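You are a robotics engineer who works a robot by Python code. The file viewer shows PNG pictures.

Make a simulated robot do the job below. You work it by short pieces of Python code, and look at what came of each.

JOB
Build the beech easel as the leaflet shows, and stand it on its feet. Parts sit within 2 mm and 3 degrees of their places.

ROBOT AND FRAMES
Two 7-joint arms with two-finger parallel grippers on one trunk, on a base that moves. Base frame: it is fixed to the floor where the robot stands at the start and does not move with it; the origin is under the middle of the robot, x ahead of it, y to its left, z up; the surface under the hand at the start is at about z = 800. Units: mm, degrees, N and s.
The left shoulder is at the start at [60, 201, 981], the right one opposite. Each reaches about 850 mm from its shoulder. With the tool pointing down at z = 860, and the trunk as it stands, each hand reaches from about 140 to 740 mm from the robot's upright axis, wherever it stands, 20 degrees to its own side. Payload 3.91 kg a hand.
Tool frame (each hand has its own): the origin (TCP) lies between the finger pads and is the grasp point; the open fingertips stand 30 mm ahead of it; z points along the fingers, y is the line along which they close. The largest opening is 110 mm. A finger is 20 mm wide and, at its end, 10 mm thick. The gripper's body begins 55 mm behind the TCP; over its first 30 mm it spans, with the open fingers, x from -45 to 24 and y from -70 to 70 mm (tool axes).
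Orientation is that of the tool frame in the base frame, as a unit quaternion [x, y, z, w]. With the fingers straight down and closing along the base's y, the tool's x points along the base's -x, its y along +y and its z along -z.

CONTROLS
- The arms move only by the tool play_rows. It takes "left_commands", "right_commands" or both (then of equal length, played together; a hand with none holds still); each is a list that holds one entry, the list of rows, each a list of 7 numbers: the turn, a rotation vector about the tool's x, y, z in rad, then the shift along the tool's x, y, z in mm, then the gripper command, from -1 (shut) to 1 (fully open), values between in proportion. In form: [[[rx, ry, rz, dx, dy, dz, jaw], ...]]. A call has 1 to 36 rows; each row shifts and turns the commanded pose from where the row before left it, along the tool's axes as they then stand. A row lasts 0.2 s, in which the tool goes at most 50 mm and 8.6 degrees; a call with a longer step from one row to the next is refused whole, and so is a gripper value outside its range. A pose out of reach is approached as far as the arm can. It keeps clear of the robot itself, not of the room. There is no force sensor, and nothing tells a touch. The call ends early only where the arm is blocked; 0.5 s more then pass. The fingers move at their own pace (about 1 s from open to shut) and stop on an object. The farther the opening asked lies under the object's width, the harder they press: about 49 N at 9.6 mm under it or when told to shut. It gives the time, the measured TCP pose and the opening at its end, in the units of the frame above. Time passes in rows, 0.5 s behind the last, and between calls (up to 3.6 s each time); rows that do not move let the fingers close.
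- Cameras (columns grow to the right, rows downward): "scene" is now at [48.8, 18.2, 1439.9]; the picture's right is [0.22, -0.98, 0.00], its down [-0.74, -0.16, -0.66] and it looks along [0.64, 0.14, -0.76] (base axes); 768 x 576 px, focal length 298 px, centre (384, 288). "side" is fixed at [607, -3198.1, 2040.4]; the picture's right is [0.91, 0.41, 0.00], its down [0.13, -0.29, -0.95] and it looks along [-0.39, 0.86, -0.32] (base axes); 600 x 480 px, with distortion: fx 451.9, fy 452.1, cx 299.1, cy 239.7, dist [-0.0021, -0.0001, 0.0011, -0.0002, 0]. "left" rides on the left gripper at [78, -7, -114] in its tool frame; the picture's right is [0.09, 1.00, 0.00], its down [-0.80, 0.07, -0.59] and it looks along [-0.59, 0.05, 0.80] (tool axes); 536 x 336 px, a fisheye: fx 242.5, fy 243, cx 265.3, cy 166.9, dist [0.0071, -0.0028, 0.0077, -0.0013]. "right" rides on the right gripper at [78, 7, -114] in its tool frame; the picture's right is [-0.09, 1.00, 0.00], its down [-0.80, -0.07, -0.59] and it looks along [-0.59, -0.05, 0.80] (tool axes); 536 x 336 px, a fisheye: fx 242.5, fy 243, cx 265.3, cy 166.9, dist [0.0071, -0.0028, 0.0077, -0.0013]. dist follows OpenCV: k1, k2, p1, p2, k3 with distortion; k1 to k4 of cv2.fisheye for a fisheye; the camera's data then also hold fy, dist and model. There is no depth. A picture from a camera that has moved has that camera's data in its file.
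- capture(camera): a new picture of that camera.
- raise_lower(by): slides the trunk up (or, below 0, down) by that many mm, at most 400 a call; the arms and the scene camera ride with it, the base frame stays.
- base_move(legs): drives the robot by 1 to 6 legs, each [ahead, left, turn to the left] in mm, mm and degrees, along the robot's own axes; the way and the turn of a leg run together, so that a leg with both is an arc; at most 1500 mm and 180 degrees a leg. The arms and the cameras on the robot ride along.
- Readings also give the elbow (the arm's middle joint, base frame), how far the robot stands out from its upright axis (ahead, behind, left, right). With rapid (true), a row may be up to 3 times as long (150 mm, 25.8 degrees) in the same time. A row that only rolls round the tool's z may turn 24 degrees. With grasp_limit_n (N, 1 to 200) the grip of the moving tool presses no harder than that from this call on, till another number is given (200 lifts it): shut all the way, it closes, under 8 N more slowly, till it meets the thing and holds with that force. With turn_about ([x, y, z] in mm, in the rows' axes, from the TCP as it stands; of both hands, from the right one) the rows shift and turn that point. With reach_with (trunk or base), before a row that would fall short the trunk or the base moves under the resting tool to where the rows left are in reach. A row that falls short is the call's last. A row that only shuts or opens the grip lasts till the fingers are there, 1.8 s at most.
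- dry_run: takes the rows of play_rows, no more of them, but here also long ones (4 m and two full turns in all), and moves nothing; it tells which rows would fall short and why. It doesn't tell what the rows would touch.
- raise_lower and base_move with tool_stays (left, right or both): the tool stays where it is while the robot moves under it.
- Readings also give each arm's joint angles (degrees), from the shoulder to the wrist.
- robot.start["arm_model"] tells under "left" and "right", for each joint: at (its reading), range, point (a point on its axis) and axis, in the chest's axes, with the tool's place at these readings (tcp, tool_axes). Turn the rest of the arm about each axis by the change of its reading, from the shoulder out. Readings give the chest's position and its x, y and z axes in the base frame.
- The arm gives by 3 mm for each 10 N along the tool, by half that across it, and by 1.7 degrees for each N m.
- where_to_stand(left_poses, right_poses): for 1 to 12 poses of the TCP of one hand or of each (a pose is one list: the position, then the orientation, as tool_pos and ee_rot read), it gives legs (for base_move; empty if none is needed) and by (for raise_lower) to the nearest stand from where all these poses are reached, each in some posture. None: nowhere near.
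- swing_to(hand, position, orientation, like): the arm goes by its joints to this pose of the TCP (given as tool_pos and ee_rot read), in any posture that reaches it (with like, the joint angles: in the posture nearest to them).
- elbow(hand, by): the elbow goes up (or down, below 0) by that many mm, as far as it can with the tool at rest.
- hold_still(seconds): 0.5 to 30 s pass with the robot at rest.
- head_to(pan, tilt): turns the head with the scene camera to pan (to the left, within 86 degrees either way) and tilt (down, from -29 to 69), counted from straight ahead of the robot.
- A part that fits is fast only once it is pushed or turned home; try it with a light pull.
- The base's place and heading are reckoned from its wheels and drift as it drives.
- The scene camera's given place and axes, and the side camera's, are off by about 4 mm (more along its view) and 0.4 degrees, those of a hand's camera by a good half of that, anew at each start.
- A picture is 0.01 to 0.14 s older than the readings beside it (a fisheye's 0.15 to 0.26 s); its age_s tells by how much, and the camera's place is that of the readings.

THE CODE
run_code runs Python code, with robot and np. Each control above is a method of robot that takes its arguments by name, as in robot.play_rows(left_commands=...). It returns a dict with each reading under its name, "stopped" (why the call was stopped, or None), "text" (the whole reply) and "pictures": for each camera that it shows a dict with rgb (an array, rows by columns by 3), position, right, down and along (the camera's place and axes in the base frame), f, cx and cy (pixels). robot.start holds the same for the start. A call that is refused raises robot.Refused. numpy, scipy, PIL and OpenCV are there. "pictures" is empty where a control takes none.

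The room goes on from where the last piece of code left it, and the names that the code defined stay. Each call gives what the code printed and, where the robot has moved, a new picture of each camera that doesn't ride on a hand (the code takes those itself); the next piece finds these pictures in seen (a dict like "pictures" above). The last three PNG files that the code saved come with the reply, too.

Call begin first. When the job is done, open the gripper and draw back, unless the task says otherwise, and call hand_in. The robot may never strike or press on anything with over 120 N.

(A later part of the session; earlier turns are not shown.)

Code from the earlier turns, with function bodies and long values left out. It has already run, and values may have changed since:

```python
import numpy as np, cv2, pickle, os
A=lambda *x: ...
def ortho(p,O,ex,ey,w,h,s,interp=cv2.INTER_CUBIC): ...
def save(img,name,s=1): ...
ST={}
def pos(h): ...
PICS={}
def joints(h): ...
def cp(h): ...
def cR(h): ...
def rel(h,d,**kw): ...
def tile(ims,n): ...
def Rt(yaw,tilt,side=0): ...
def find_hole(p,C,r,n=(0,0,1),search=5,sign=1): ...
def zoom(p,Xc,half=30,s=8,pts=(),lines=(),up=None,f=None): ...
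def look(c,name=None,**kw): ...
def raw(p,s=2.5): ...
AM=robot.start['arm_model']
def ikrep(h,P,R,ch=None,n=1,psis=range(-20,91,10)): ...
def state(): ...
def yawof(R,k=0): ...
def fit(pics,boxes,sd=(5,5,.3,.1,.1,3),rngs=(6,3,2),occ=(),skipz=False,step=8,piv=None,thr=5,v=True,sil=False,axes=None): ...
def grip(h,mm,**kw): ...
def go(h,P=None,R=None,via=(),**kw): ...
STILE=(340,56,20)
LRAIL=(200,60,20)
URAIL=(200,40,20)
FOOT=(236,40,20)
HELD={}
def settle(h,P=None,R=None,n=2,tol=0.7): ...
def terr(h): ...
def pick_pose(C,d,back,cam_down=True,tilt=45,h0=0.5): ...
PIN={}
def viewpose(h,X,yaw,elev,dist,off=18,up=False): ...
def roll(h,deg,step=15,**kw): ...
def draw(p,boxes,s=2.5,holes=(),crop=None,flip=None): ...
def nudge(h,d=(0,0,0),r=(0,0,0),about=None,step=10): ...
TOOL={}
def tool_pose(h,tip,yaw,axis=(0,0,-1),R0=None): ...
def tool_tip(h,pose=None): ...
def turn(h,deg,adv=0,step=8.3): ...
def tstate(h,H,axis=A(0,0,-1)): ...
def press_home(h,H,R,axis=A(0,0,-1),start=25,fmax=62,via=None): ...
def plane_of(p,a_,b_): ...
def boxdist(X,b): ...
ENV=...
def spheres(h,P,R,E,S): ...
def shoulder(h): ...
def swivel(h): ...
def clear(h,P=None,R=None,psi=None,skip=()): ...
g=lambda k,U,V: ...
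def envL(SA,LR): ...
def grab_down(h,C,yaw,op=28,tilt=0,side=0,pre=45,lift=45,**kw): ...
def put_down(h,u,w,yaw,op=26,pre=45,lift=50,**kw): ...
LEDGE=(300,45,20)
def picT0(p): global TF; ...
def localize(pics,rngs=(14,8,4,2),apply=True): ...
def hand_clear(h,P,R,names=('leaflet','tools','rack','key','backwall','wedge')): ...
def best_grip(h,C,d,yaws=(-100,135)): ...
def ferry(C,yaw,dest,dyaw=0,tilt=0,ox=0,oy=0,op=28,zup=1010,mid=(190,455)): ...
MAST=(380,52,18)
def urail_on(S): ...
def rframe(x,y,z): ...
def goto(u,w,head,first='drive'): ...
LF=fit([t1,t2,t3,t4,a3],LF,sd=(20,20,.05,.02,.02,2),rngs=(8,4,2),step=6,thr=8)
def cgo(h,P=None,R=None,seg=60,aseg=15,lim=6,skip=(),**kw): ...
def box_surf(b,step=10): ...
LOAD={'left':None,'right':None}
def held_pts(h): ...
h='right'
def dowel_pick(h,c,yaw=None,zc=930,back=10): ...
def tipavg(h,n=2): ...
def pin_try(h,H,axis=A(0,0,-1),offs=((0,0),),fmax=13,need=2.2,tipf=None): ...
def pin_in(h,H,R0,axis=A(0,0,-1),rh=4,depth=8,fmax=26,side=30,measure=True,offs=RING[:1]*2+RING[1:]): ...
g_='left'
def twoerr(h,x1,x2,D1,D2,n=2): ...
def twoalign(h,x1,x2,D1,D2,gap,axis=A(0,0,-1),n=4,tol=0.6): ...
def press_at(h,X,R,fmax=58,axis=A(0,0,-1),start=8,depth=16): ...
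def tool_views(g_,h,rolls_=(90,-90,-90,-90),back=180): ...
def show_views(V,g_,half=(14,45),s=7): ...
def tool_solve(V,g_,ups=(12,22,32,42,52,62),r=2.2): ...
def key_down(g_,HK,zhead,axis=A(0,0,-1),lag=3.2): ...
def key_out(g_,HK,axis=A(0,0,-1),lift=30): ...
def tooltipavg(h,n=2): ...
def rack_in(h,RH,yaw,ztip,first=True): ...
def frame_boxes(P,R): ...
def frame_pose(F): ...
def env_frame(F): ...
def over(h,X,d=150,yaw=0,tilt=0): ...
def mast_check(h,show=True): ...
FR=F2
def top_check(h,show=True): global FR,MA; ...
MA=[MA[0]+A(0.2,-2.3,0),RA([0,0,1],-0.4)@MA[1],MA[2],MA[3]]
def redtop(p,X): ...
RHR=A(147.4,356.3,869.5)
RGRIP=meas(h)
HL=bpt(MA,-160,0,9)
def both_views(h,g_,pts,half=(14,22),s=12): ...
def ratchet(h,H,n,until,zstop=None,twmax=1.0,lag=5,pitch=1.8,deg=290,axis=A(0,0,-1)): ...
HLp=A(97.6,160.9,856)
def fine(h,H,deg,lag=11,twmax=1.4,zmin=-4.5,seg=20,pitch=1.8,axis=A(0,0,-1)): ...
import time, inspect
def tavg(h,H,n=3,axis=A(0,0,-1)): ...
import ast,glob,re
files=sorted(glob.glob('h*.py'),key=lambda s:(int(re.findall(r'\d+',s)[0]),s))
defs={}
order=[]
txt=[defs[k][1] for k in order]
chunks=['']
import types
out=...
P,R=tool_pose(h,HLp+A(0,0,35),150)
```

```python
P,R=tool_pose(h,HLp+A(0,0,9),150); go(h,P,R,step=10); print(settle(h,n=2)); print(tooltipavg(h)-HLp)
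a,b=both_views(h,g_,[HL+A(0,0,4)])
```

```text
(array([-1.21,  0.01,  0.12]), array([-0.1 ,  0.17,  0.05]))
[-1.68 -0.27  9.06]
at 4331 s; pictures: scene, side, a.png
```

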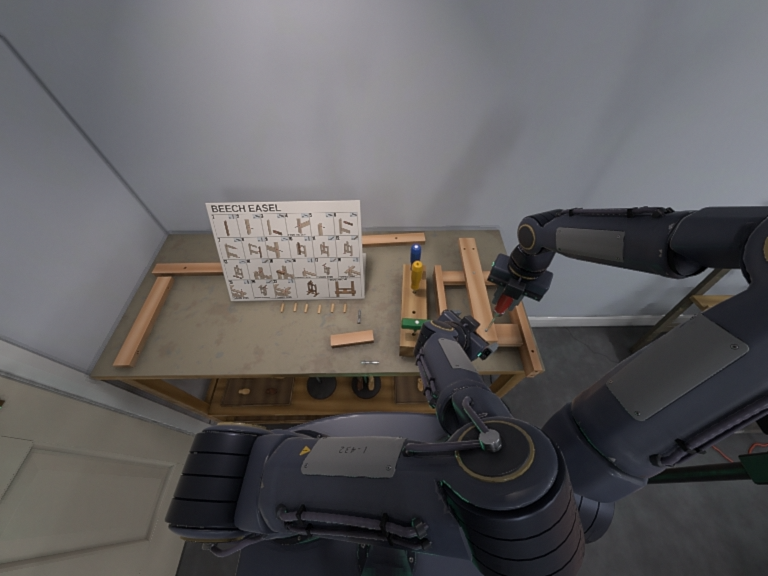

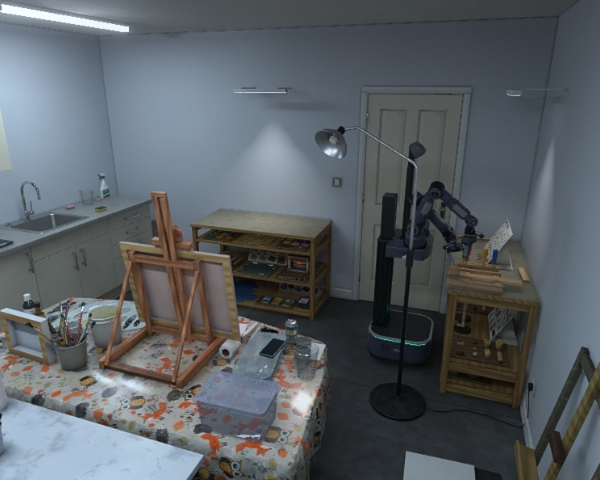

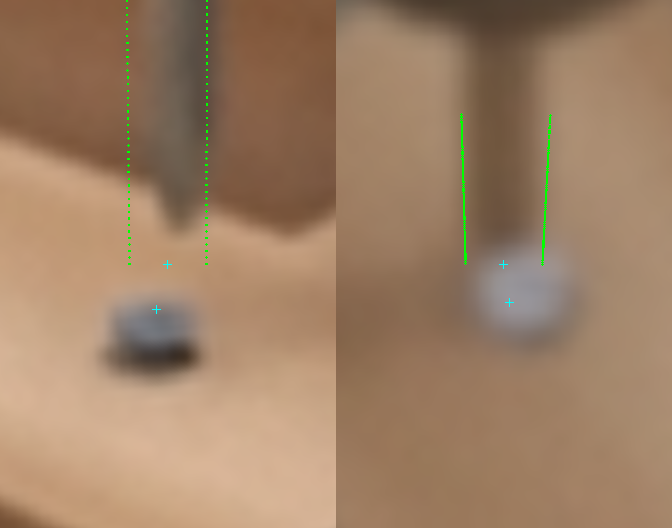

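```python
TOOL[h][0]=TOOL[h][0]-TOOL[h][1]*2.2
HLq=HLp+A(0.2,0.5,0)
key_down(h,HLq,3.5)
a,b=both_views(h,g_,[HL+A(0,0,3)])
```

```text
lat [ 0.65 -0.06  0.  ] gap 2.3
(2.7094167331362087, 2.024542704942064, 0.05003958752161043)
at 4340 s; pictures: scene, side, a.png
```

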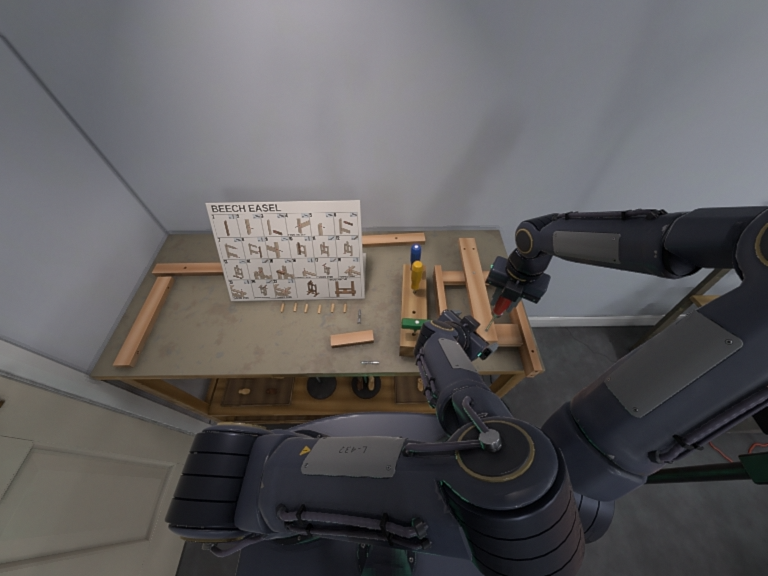

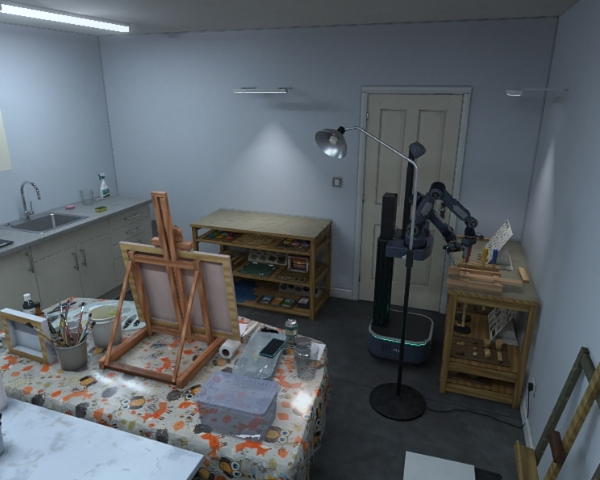

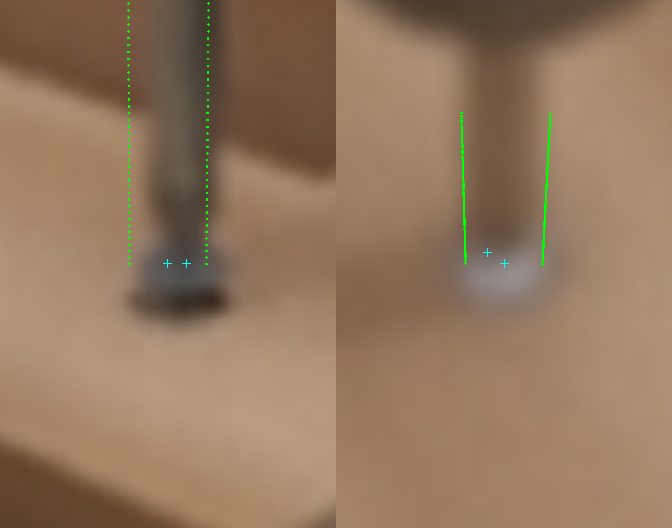

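```python
print(fine(h,HLq,75,lag=5.5,seg=15))
print(fine(h,HLq,205,lag=10.5,zmin=-4))
a,b=both_views(h,g_,[HL+A(0,0,1)]); print(joints(h))
```

```text
2.8/0.1 2.8/0.5 3.3/0.2 -0.0/0.1 0.5/0.8 lag 3.3
(75, False)
   0.3/0.7 0.3/0.8 0.3/1.0 1.0/0.8 0.1/0.7 0.0/0.8 -0.6/0.9 -0.9/0.9 -0.3/0.8 -0.3/0.6 -0.8/0.7 lag 10.2
(205, False)
[-35.3  33.9 -55.6 111.4  12.4  42.9 106.6]
at 4375 s; pictures: scene, side, a.png
```

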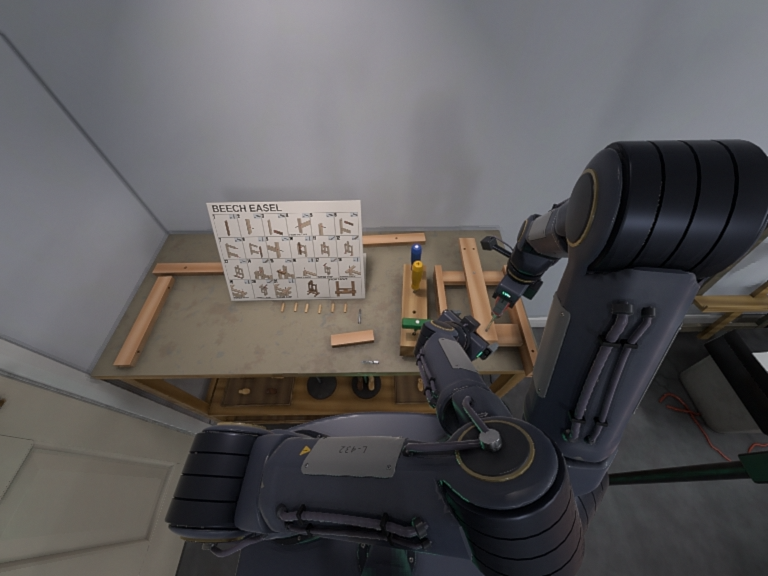

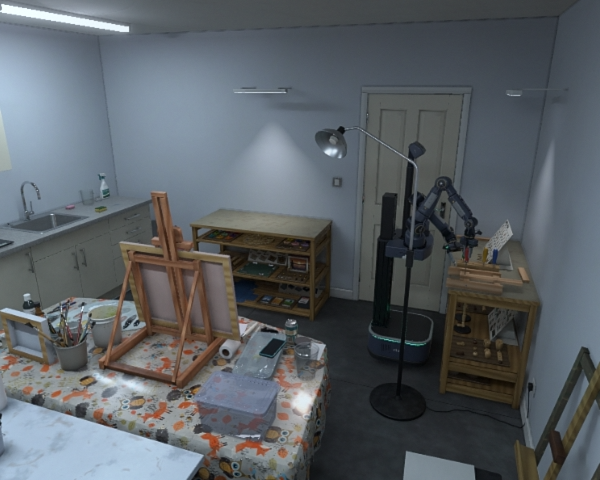

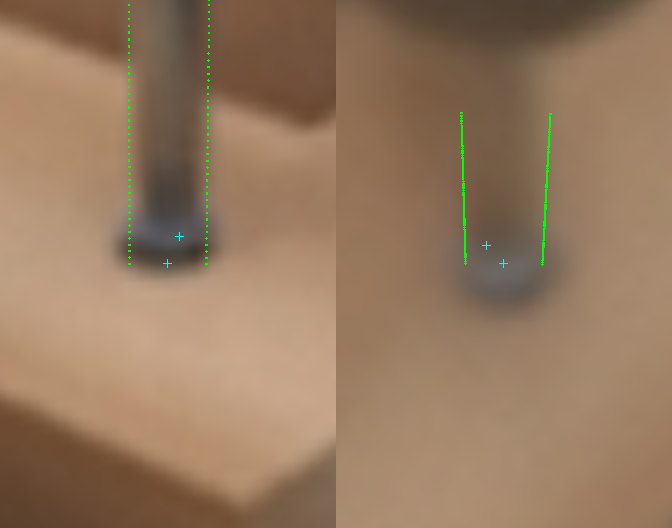

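```python
for k in range(3):
    turn(h,-270); print(tstate(h,HLq))
    d,tq=fine(h,HLq,270,lag=10.5,zmin=-5.5,twmax=1.45,seg=18)
    if tq: break
a,b=both_views(h,g_,[HL]); print(joints(h))
```

```text
(-0.11104297950680575, 10.88753904615055, -0.13162613156386738)
   0.0/0.6 -0.5/0.7 -0.2/0.5 -0.3/0.5 -0.8/0.7 -1.0/0.5 -1.1/0.6 -1.8/0.7 -1.4/0.7 -1.8/0.5 -1.4/0.6 -1.8/0.7 -1.8/0.5 -2.2/0.7 -1.3/0.9 lag 11.3
(-2.030245376922494, 10.534620155213247, -0.2588556569198344)
   -1.4/0.6 -2.0/0.6 -2.6/0.6 -2.7/0.6 -2.5/0.9 -2.6/0.5 -2.7/0.8 -3.0/0.6 -2.6/0.5 -2.9/0.7 -3.2/0.7 -4.0/0.7 -3.2/0.6 -3.5/1.0 -2.6/1.5 STOP after 270
[-35.   34.4 -55.  111.2  11.9  42.6 106.6]
at 4450 s; pictures: scene, side, a.png
```

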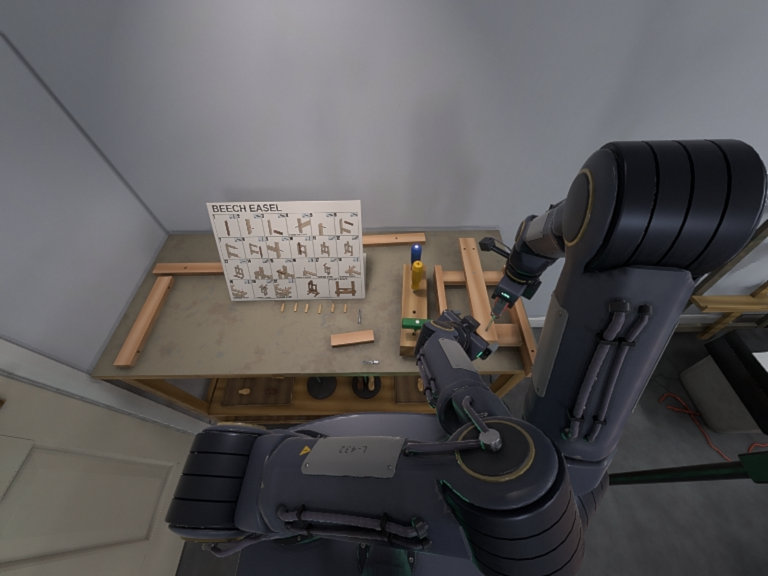

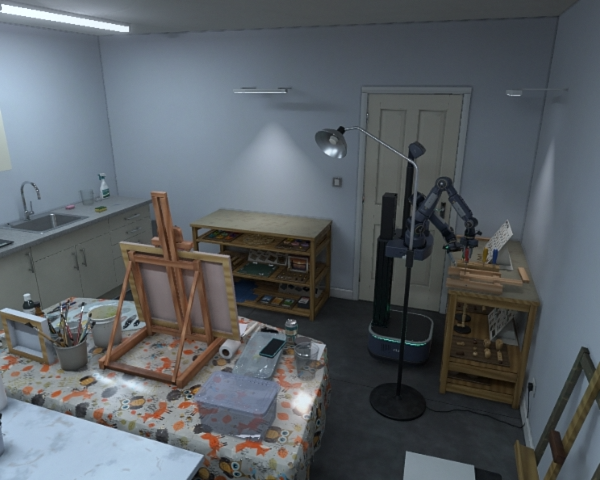

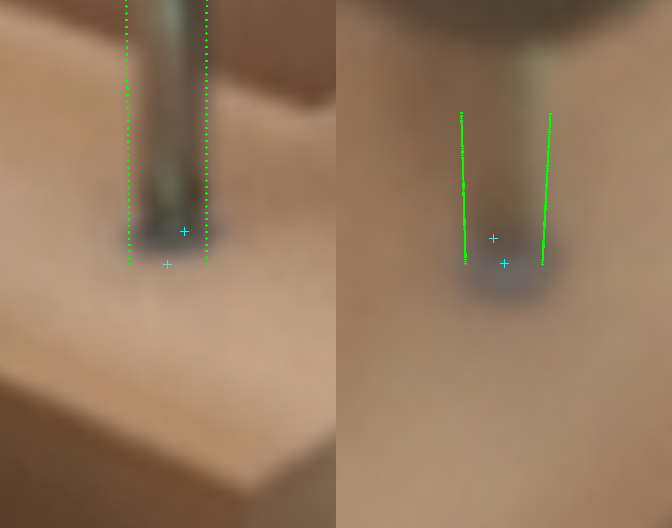

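```python
for i in range(3):
    turn(h,6); print(tavg(h,HLq,2))
turn(h,-150); print(tavg(h,HLq,1))
key_out(h,HLq,lift=45)
a=look(g_); save(tile([zoom(a,HL,(20,14),12,up=(0,0,1))],1),'a.png'); state()
```

```text
[-3.11 10.98  1.54]
[-3.78 10.31  1.95]
[-3.22 10.87  1.86]
[-3.64 10.44 -0.22]
free (49.31136494998066, -0.046285355783766136, -0.014713181669343676)
left [ 51.72 228.84 946.6 ] z [ 0.47 -0.56 -0.68] x [-0.44  0.52 -0.73] op 105.6 q [  87.   -82.3  129.5  112.1  144.2   37.3 -108.7] el [-272.7   337.78 1298.  ]
right [  97.94  162.27 1061.  ] z [-0.  0. -1.] x [-1.   -0.04  0.  ] op 27.0 q [-13.   18.2 -20.1 108.4 -17.5  53.6   2. ] el [-154.64  146.85 1452.7 ]
robot [-316.41  436.15    0.18] chest z 1141.9999999999998 t 4464.5
at 4465 s; pictures: scene, side, a.png
```

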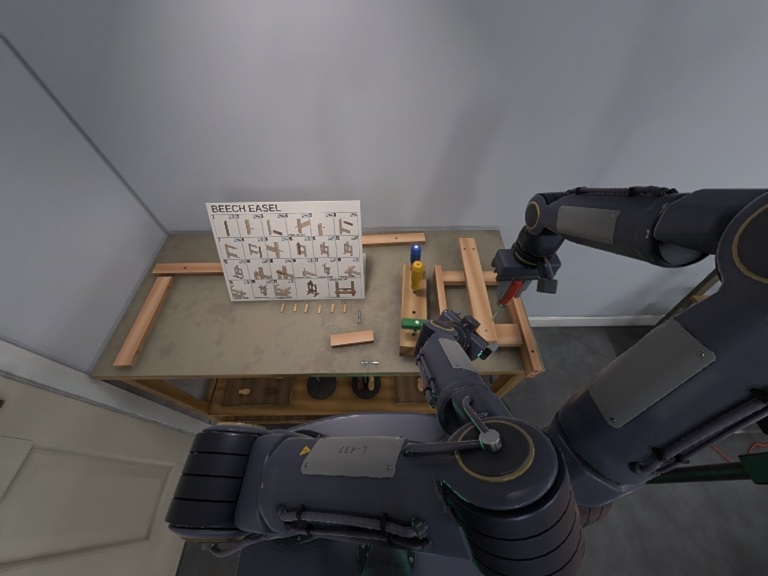

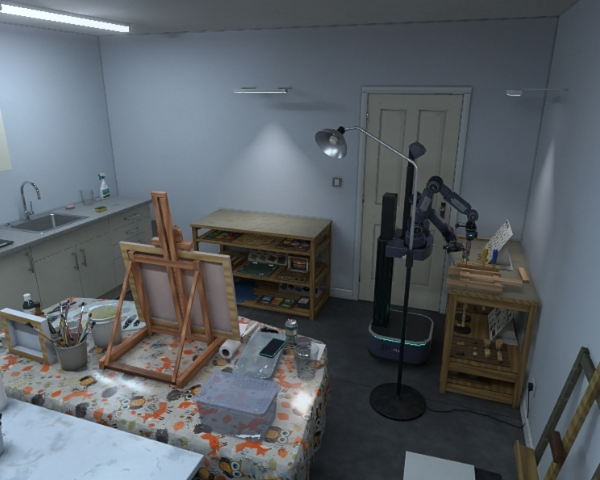

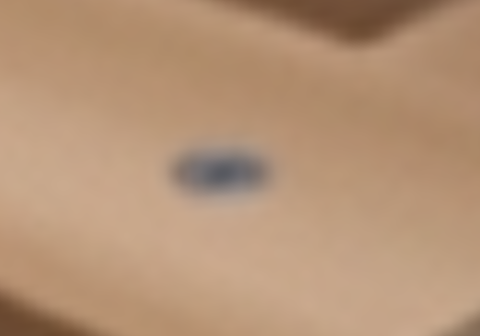

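```python
rel(h,(0,0,30))
cgo(g_,A(20,260,1040),Rt(-50,45)); cgo(g_,A(10,330,1060),Rt(-50,45)); state()
cgo(g_,A(30,560,1120),Rt(-45,45)); state()
```

```text
left [   8.71  328.56 1059.1 ] z [ 0.45 -0.54 -0.71] x [-0.45  0.54 -0.71] op 105.6 q [  86.   -45.1  127.7  131.7  127.1   23.5 -118.7] el [-271.37  493.52 1449.8 ]
right [  98.94  160.99 1090.4 ] z [-0. -0. -1.] x [-1.   -0.04  0.  ] op 27.0 q [-14.3  15.4 -19.7 105.7 -17.5  59.4   1.9] el [-169.9   146.69 1455.3 ]
robot [-316.41  436.15    0.18] chest z 1142.5999999999997 t 4468.8
left [  29.32  560.37 1121.3 ] z [ 0.5  -0.5  -0.71] x [-0.5   0.5  -0.71] op 105.6 q [  57.5  -16.4   55.   140.7   61.2   30.4 -100.1] el [-305.03  670.56 1474.7 ]
right [  99.11  161.88 1091.3 ] z [-0. -0. -1.] x [-1.   -0.04  0.  ] op 27.0 q [-14.3  15.3 -19.7 105.6 -17.5  59.5   1.9] el [-169.9   146.69 1455.3 ]
robot [-316.41  436.15    0.18] chest z 1142.4999999999998 t 4473.4
at 4473 s; pictures: scene, side
```

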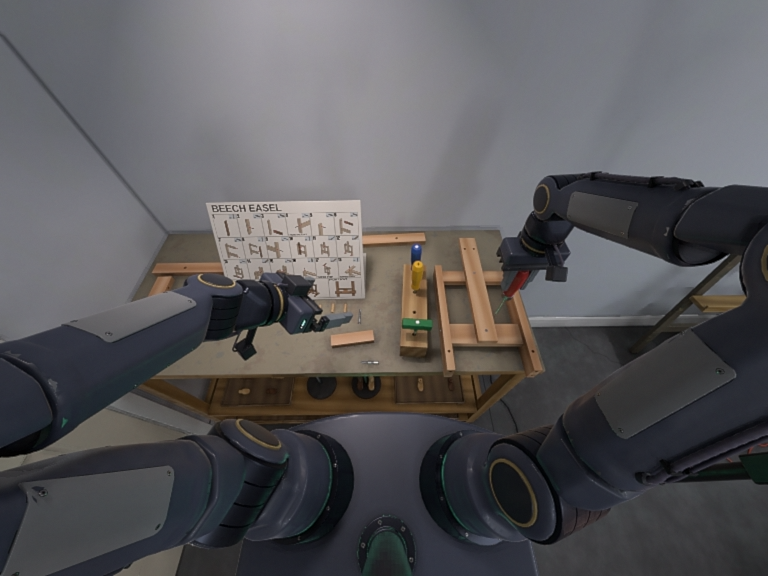

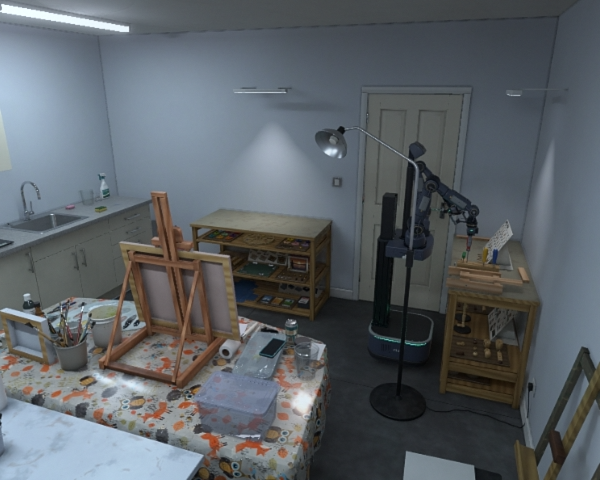

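```python
print(RGRIP, RHR)
P,R=viewpose(g_,RHR+A(0,0,8),-75,35,240); print(P,clear(g_,P,R))
cgo(g_,P+A(0,0,60),R); cgo(g_,P,R)
P,R=tool_pose(h,A(147.4,250,940),7); cgo(h,P,R)
P,R=tool_pose(h,A(RHR[0]+14,RHR[1],940),7); cgo(h,P,R)
P,R=tool_pose(h,RHR+A(14,0,14),7); cgo(h,P,R,step=15); settle(h,n=1)
a=look(g_); b=look(h)
save(tile([zoom(a,RHR,(25,25),9,pts=[RHR,tool_tip(h)],up=(0,0,1)),zoom(b,RHR,(25,25),9,pts=[RHR,tool_tip(h)])],2),'a.png')
print(find_hole(a,RHR,4.5,search=4),find_hole(b,RHR,4.5,search=4))
```

```text
(array([146.08, 357.59, 964.59]), array([[-0.99, -0.12, -0.  ],
       [-0.12,  0.99,  0.  ],
       [ 0.  ,  0.  , -1.  ]])) [147.4 356.3 869.5]
[138.44 424.3  969.66] [(6, 'key', 42), (42, 'tools', 42), (72, 'rack', 42)]
nearest (6, 'key', 42, [138.0, 424.0, 970.0])
nearest (18, 'tools', 42, [161.0, 357.0, 1039.0])
(array([147.87, 356.38, 869.5 ]), 5.089332639715351, np.float32(0.77814734)) (array([147.3 , 356.92, 869.5 ]), 4.562270289481927, np.float32(0.79412186))
at 4485 s; pictures: scene, side, a.png
```

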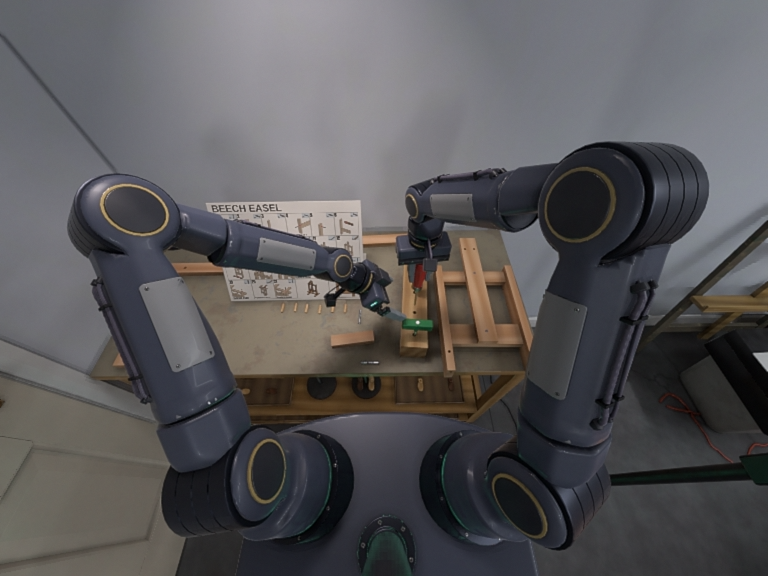

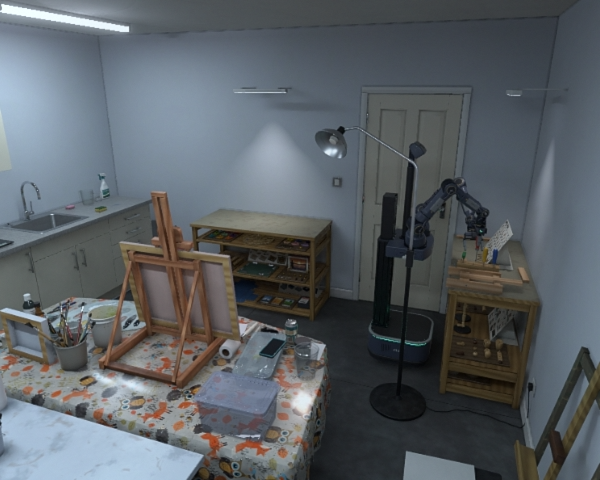

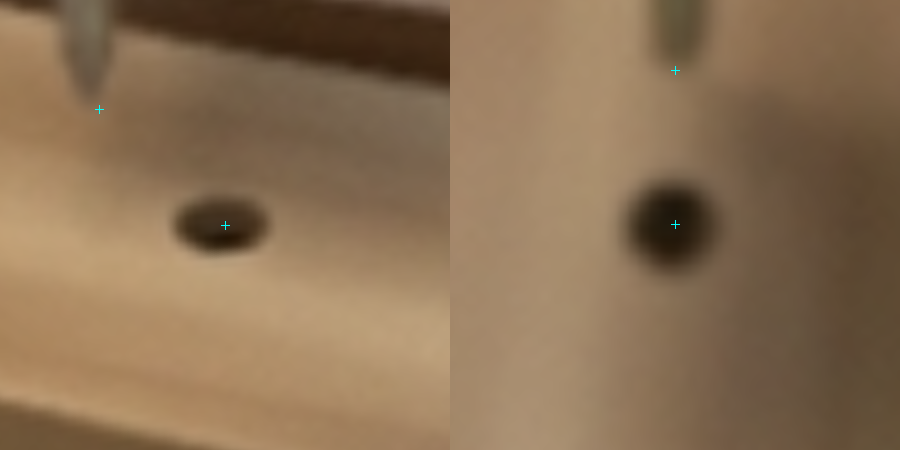

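```python
cgo(g_,cp(g_)+A(-20,70,70),lim=3); cgo(g_,A(60,620,1100),Rt(-45,45))
rack_in(h,A(147.3,356.7,869.5),7,805.5)
print(tool_tip(h),pos(h))
```

```text
nearest (13, 'key', 42, [137.0, 431.0, 976.0])
push 2.4:1N 0.1:0N -0.5:1N -1.8:2N -2.8:3N -5.1:1N -6.2:2N -8.4:0N | lat [-1.83  0.33  0.  ] rot [-0.01  0.05  0.03]
lag [-0.75 -0.56 -0.65]
push 10.0:0N 9.7:4N | lat [ 1.07 -0.55  0.  ] rot [-0.03  0.09 -0.03]
[146.15 356.37 810.29] [147.58 356.18 966.4 ]
at 4508 s; pictures: scene, side
```

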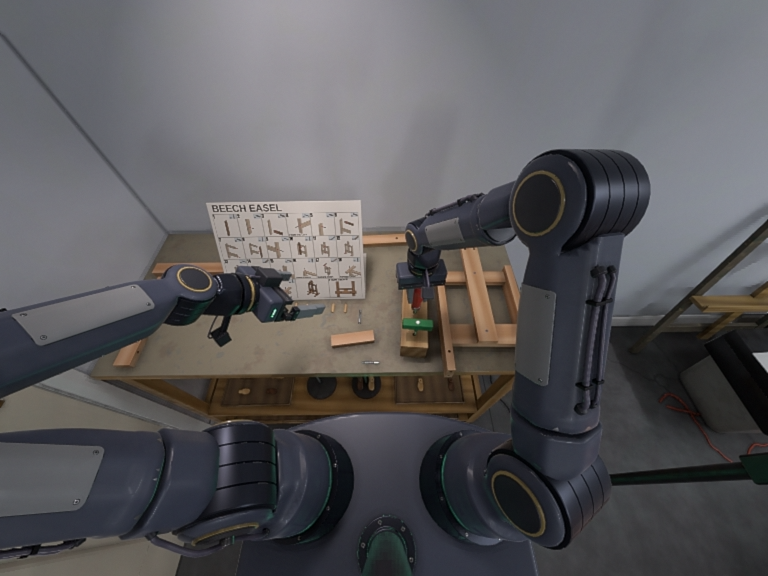

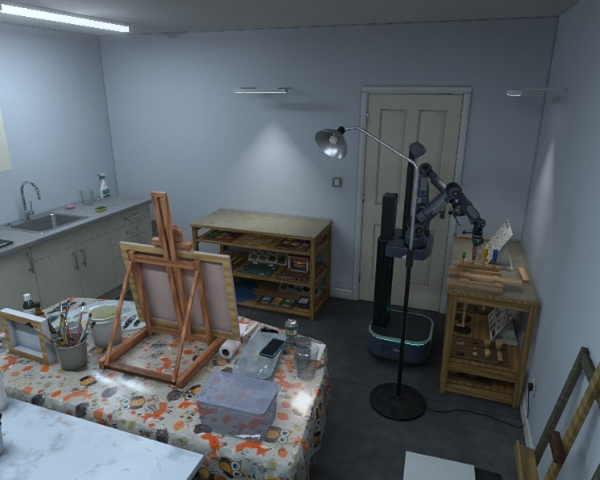

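```python
nudge(h,(0,0,-3.5),step=2); print(terr(h)[0],pos(h))
grip(h,34); grip(h,55); rel(h,(0,0,85),step=15,free=False)
cgo(h,A(110,330,1090),Rt(0,10)); a=look(h); save(raw(a),'a.png'); state()
```

```text
[ 0.63 -0.43 -1.14] [148.33 356.83 961.1 ]
right opening 34.1 err [-0.24 -1.14 -0.  ]
right opening 54.8 err [ 0.29 -0.68 -0.6 ]
left [  62.06  619.37 1100.  ] z [ 0.5  -0.5  -0.71] x [-0.5   0.5  -0.71] op 105.6 q [106.2  12.1 101.1 134.9  15.7  19.3 -72.1] el [-276.93  815.56 1429.4 ]
right [ 109.03  329.11 1089.4 ] z [ 0.17  0.01 -0.98] x [-0.98  0.   -0.17] op 54.8 q [-36.4  22.1 -16.6 109.9 -21.2  48.2  33.4] el [-156.07  199.7  1462.5 ]
robot [-316.41  436.15    0.18] chest z 1142.1999999999998 t 4515.4
at 4515 s; pictures: scene, side, a.png
```

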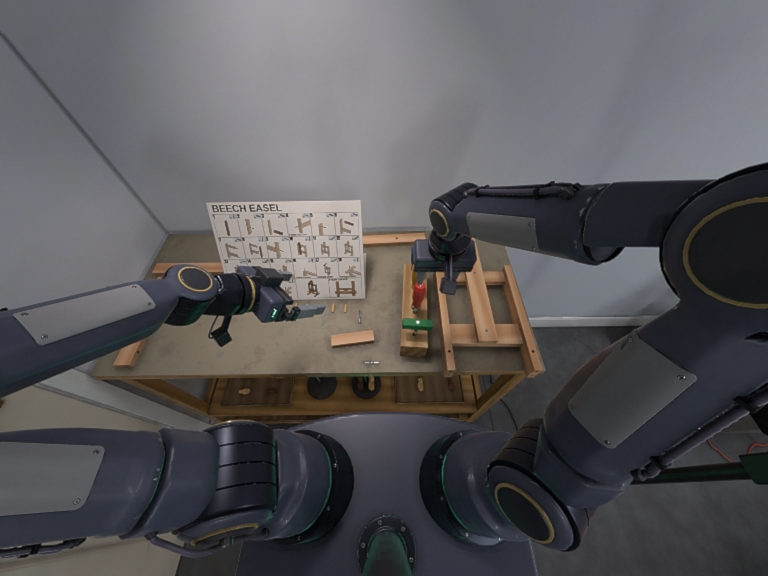

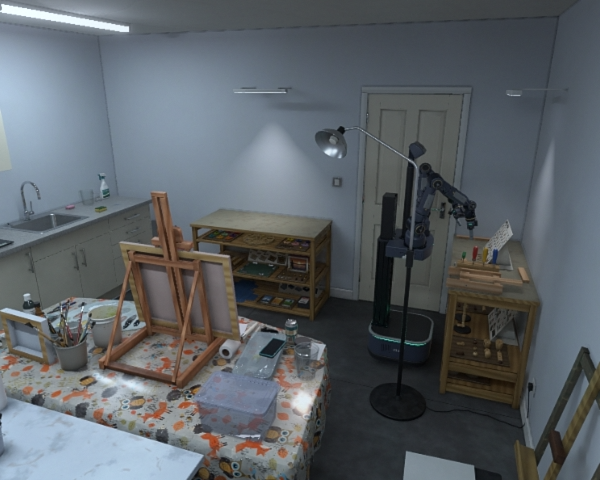

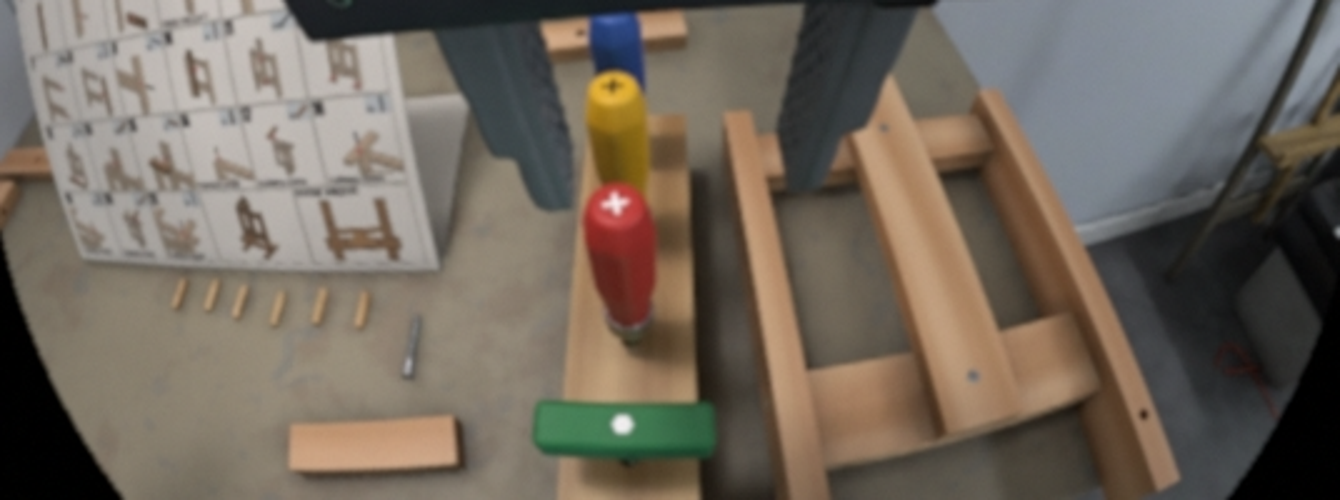

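```python
print(list(PICS.keys())[-40:]); print(LF[0],LF[1])
Lc,LR_=LF[0],LF[1]
def leafview(p,x,y,w=120,hh=80,s=7):
    # x along the leaflet's right, y up
    n=LR_[:,2]*np.sign(-LR_[0,2]); ex=LR_[:,0]*np.sign(-LR_[1,0]); ey=LR_[:,1]*np.sign(LR_[2,1])
    return ortho(p,Lc+ex*x+ey*y+n*3.3,ex,-ey,w,hh,s)
def leafpt(x,y):
    n=LR_[:,2]*np.sign(-LR_[0,2]); ex=LR_[:,0]*np.sign(-LR_[1,0]); ey=LR_[:,1]*np.sign(LR_[2,1]); return Lc+ex*x+ey*y+n*3.3
for x,y in[(-120,-60),(0,-60),(120,-60)]:
    P,R=viewpose(g_,leafpt(x,y),0,30,215,off=10); print(P,clear(g_,P,R),ikrep(g_,P,R))
```

```text
['lf0', 'lf1', 'lf2', 's1']
[306.76 713.19 935.59] [[ 0.02  0.5  -0.87]
 [-1.    0.01 -0.02]
 [-0.    0.87  0.5 ]]
[221.14 841.6  977.51] [(57, 'leaflet', 46), (79, 'wedge', 42), (262, 'clampP', 40)] l m43 psi-20 [ -7  47 -55 109 -58 -44  45] el[ -10  687 1370]
[223.23 721.62 977.39] [(57, 'leaflet', 46), (77, 'wedge', 42), (190, 'clampP', 38)] l m34 psi-20 [-27  51 -55 118 -37 -39  38] el[ -21  601 1383]
[225.32 601.64 977.27] [(57, 'leaflet', 46), (76, 'wedge', 46), (148, 'clampP', 38)] l m32 psi-20 [-44  56 -50 120 -13 -30  32] el[ -52  519 1385]
at 4515 s; pictures: none, as the robot has not moved
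```

```python
grip(g_,110)
LP=[]
cgo(g_,A(120,640,1060),Rt(0,50))
for x,y in[(125,-45),(0,-45),(-125,-45)]:
    P,R=viewpose(g_,leafpt(x,y),0,30,200,off=18); cgo(g_,P,R); LP.append(look(g_))
cgo(g_,A(120,760,1040),Rt(0,45))
for p,x,n in zip(LP,(125,0,-125),'abc'): save(leafview(p,x,-50,180,195,5.5),n+'.png')
```

```text
left opening 110.1 err [ 0.59 -0.12 -1.3 ]
left cmd [241.71 638.42 964.09] err [ 1.49  1.27 -3.29] [-0.14  0.02 -0.44] open 110.1
at 4533 s; pictures: scene, side, a.png, b.png, c.png
```

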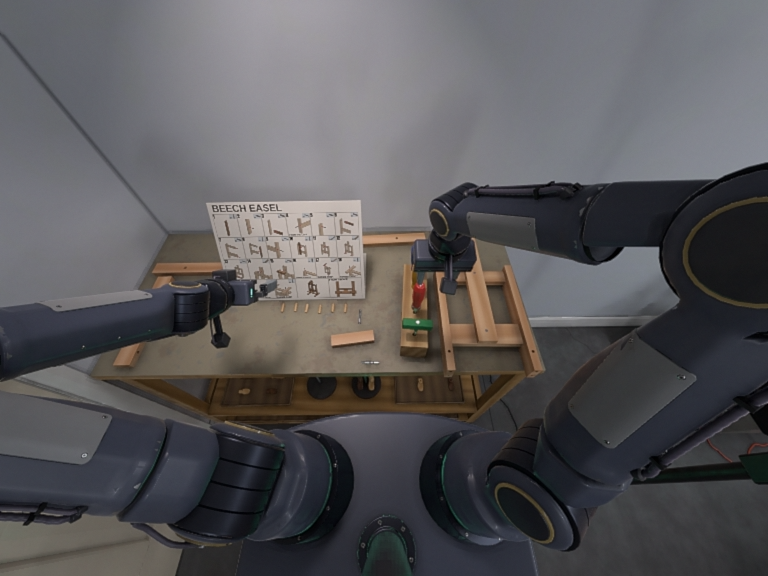

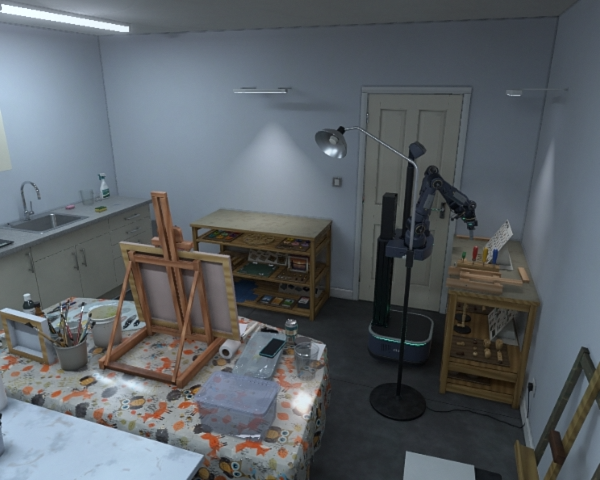

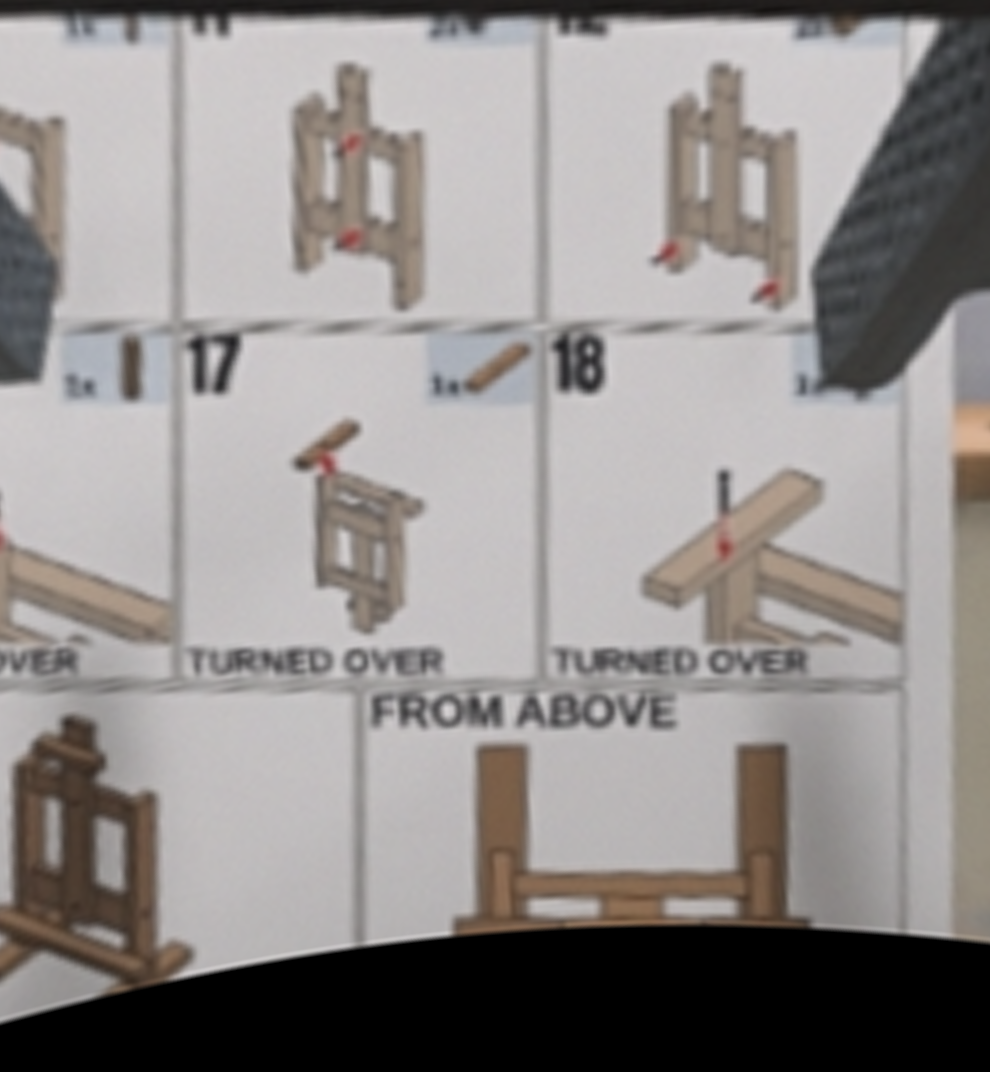

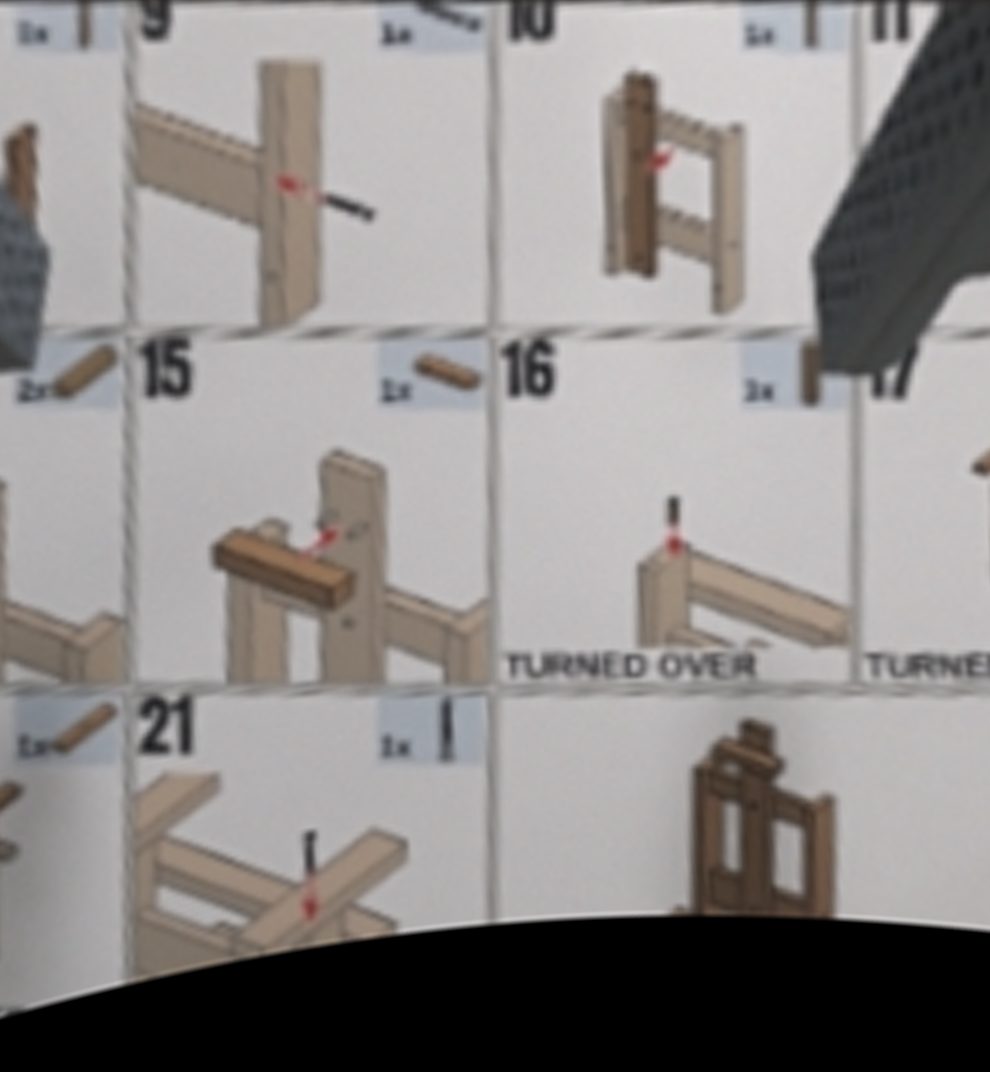

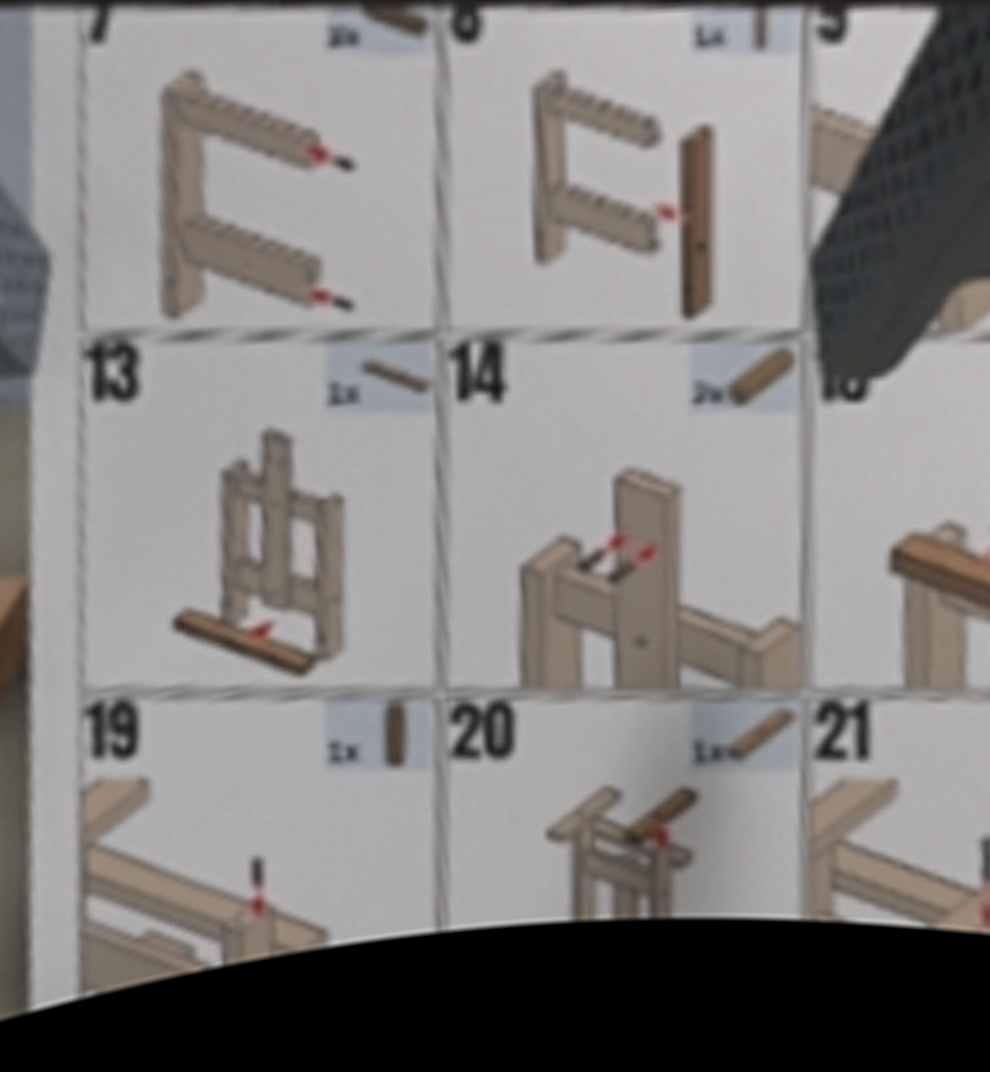

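```python
print(ST['stands out'], [ (j['range']) for j in AM['right']['joints']] if 'joints' in AM['right'] else AM['right'].keys())
print(PIN)
for H in [A(17,271,856),A(17,51,856),A(398,175,856)]:
    print(H)
    for yaw in(-180,-150,-135,-110,-90,-60,-30):
        R=Rt(yaw,-45); P=H-R[:,2]*32+A(0,0,15)
        print('  ',yaw,ikrep('right',P,R),clear('right',P,R,psi=30)[:2])
for w in(560,600,641,680):
    P,R=pick_pose(A(200,w,804),A(1,0,0),10); print(w,ikrep('right',P,R),clear('right',P,R,psi=30)[:2])
```

```text
[464.0, 287.0, 487.0, 301.0] dict_keys(['at', 'range', 'point', 'axis', 'slides', 'tcp', 'tool_axes'])
{'left': [array([ 0.95,  0.  , 32.94]), array([-0.7 ,  0.  ,  0.71]), 30, 4], 'right': [array([ 2.74,  0.  , 33.98]), array([-0.66,  0.  ,  0.76]), 34, 2]}
[ 17. 271. 856.]
   -180 right none [(nan, 'no ik')]
   -150 r m2 psi-20 [-10  65 -40 150 142  80  -8] el[  46  236 1293] [(19, 'stileA', 42), (47, 'lrail', 46)]
   -135 r m8 psi-20 [ -6  59 -44 144 121  70 -12] el[  31  201 1317] [(16, 'stileA', 42), (41, 'lrail', 46)]
   -110 r m21 psi-20 [ -6  55 -47 131  91  63  -6] el[  20  196 1334] [(14, 'stileA', 42), (36, 'lrail', 46)]
   -90 r m31 psi-20 [ -8  56 -47 121  73  65  -1] el[  22  208 1332] [(13, 'stileA', 46), (34, 'lrail', 46)]
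   -60 r m45 psi-10 [ -6  56 -36 107  43  64   7] el[  21  198 1332] [(13, 'stileA', 46), (35, 'key', 46)]
   -30 r m48 psi20 [11 55  0 96 -1 67 27] el[  16  121 1306] [(19, 'stileA', 46), (26, 'rack', 46)]
[ 17.  51. 856.]
   -180 r m14 psi-20 [ 25  46 -44 138 126  67   2] el[ -36   59 1329] [(24, 'stileB', 46), (47, 'lamp', 6)]
   -150 r m30 psi-20 [ 30  44 -44 122  90  64   6] el[ -56   41 1333] [(19, 'stileB', 42), (51, 'lamp', 6)]
   -135 r m38 psi-20 [ 30  45 -44 114  76  66   8] el[ -52   40 1327] [(16, 'stileB', 42), (46, 'lamp', 6)]
   -110 r m52 psi0 [ 47  41 -16 100  40  61  20] el[-104   -5 1326] [(14, 'stileB', 42), (42, 'lamp', 6)]
   -90 r m50 psi30 [70 47 25 91 -2 65 42] el[-172  -62 1281] [(13, 'stileB', 46), (37, 'lrail', 46)]
   -60 r m36 psi10 [40 50 -6 80  4 79 17] el[ -58    3 1289] [(14, 'stileB', 46), (35, 'lrail', 46)]
   -30 r m32 psi0 [ 22  56 -21  77  -2  83  -2] el[   2   70 1286] [(19, 'stileB', 46), (41, 'lrail', 46)]
[398. 175. 856.]
   -180 r m56 psi30 [ 17  62  11  79  50 -15 100] el[  27   96 1262] [(13, 'mast', 46), (58, 'stileA', 18)]
   -150 r m55 psi20 [19 63  1 68 49 21 83] el[  28   91 1255] [(13, 'mast', 46), (56, 'stileB', 34)]
   -135 r m51 psi20 [21 67  1 56 37 39 83] el[  33   84 1228] [(13, 'mast', 46), (57, 'urail', 42)]
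   -110 r m13 psi-20 [  17   86  -39   15 -113  -80 -104] el[  65  134 1129] [(13, 'mast', 42), (53, 'urail', 42)]
   -90 right none [(nan, 'no ik')]
   -60 right none [(nan, 'no ik')]
   -30 right none [(nan, 'no ik')]
560 r m34 psi20 [-38  84   3  89  65 -47 -39] el[   7  416 1250] [(27, 'clampP', 38), (30, 'leaflet', 46)]
600 r m31 psi10 [-48  87  -4  81  78 -41 -42] el[ -30  463 1247] [(26, 'clampP', 38), (29, 'leaflet', 46)]
641 r m28 psi10 [-51  90  -3  72  87 -42 -51] el[ -42  480 1231] [(28, 'leaflet', 46), (39, 'clampP', 20)]
680 r m24 psi10 [-53  94  -2  62  95 -43 -60] el[ -53  496 1211] [(28, 'leaflet', 46), (49, 'clampP', 20)]
at 4533 s; pictures: none, as the robot has not moved
```

```python
cgo(g_,A(80,820,1080),Rt(0,30))
grip(h,110)
VP=[]
for X,yaw in[(A(17,271,856),-20),(A(17,51,856),-20),(A(398,160,856),0)]:
    P,R=over(h,X,190 if X[0]<100 else 200,yaw,-12 if X[0]<100 else 10); P[2]=max(P[2],935)
    cgo(h,A(P[0],min(P[1],220),1030),R); print(P,clear(h,P,R)); cgo(h,P,R); settle(h,n=1); VP.append(look(h)); cgo(h,A(P[0],min(P[1],220),1030),R)
FM=fit(VP,FR+[MA],sd=(3,3,.3,.1,.1,1),rngs=(5,3,2))
save(tile([draw(p,FM,1.6) for p in VP],1),'a.png')
```

```text
right opening 110.0 err [-0.57 -0.92 -0.8 ]
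[ 62.59 246.82 935.  ] [(9, 'key', 46), (39, 'rack', 46), (43, 'tools', 43)]
nearest (9, 'key', 46, [63.0, 247.0, 935.0])
nearest (12, 'key', 46, [63.0, 244.0, 945.0])
[ 62.59  26.82 935.  ] [(54, 'stileB', 46), (65, 'mast', 46), (66, 'lrail', 46)]
Traceback (most recent call last):
  File "code236", line 6, in <module>
    cgo(h,A(P[0],min(P[1],220),1030),R); print(P,clear(h,P,R)); cgo(h,P,R); settle(h,n=1); VP.append(look(h)); cgo(h,A(P[0],min(P[1],220),1030),R)
    ~~~^^^^^^^^^^^^^^^^^^^^^^^^^^^^^^^^
  File "code137", line 8, in cgo
    if not ok: raise RuntimeError('not in reach: '+t)
               ^^^^^^^^^^^^^^^^^^^^^^^^^^^^^^^^^^^^^^
RuntimeError: not in reach: right hand would fall short: row 4, 5 (row 4: joint 4 at its end (1 is at the shoulder); short by 8.0 mm and 0.0 degrees; no clear posture reaches the last pose from here; it does with the base 200.0 mm ahead and 0.0 to the left; with reach_with the robot looks for a place from which the rows are in reach)
at 4553 s; pictures: scene, side
```

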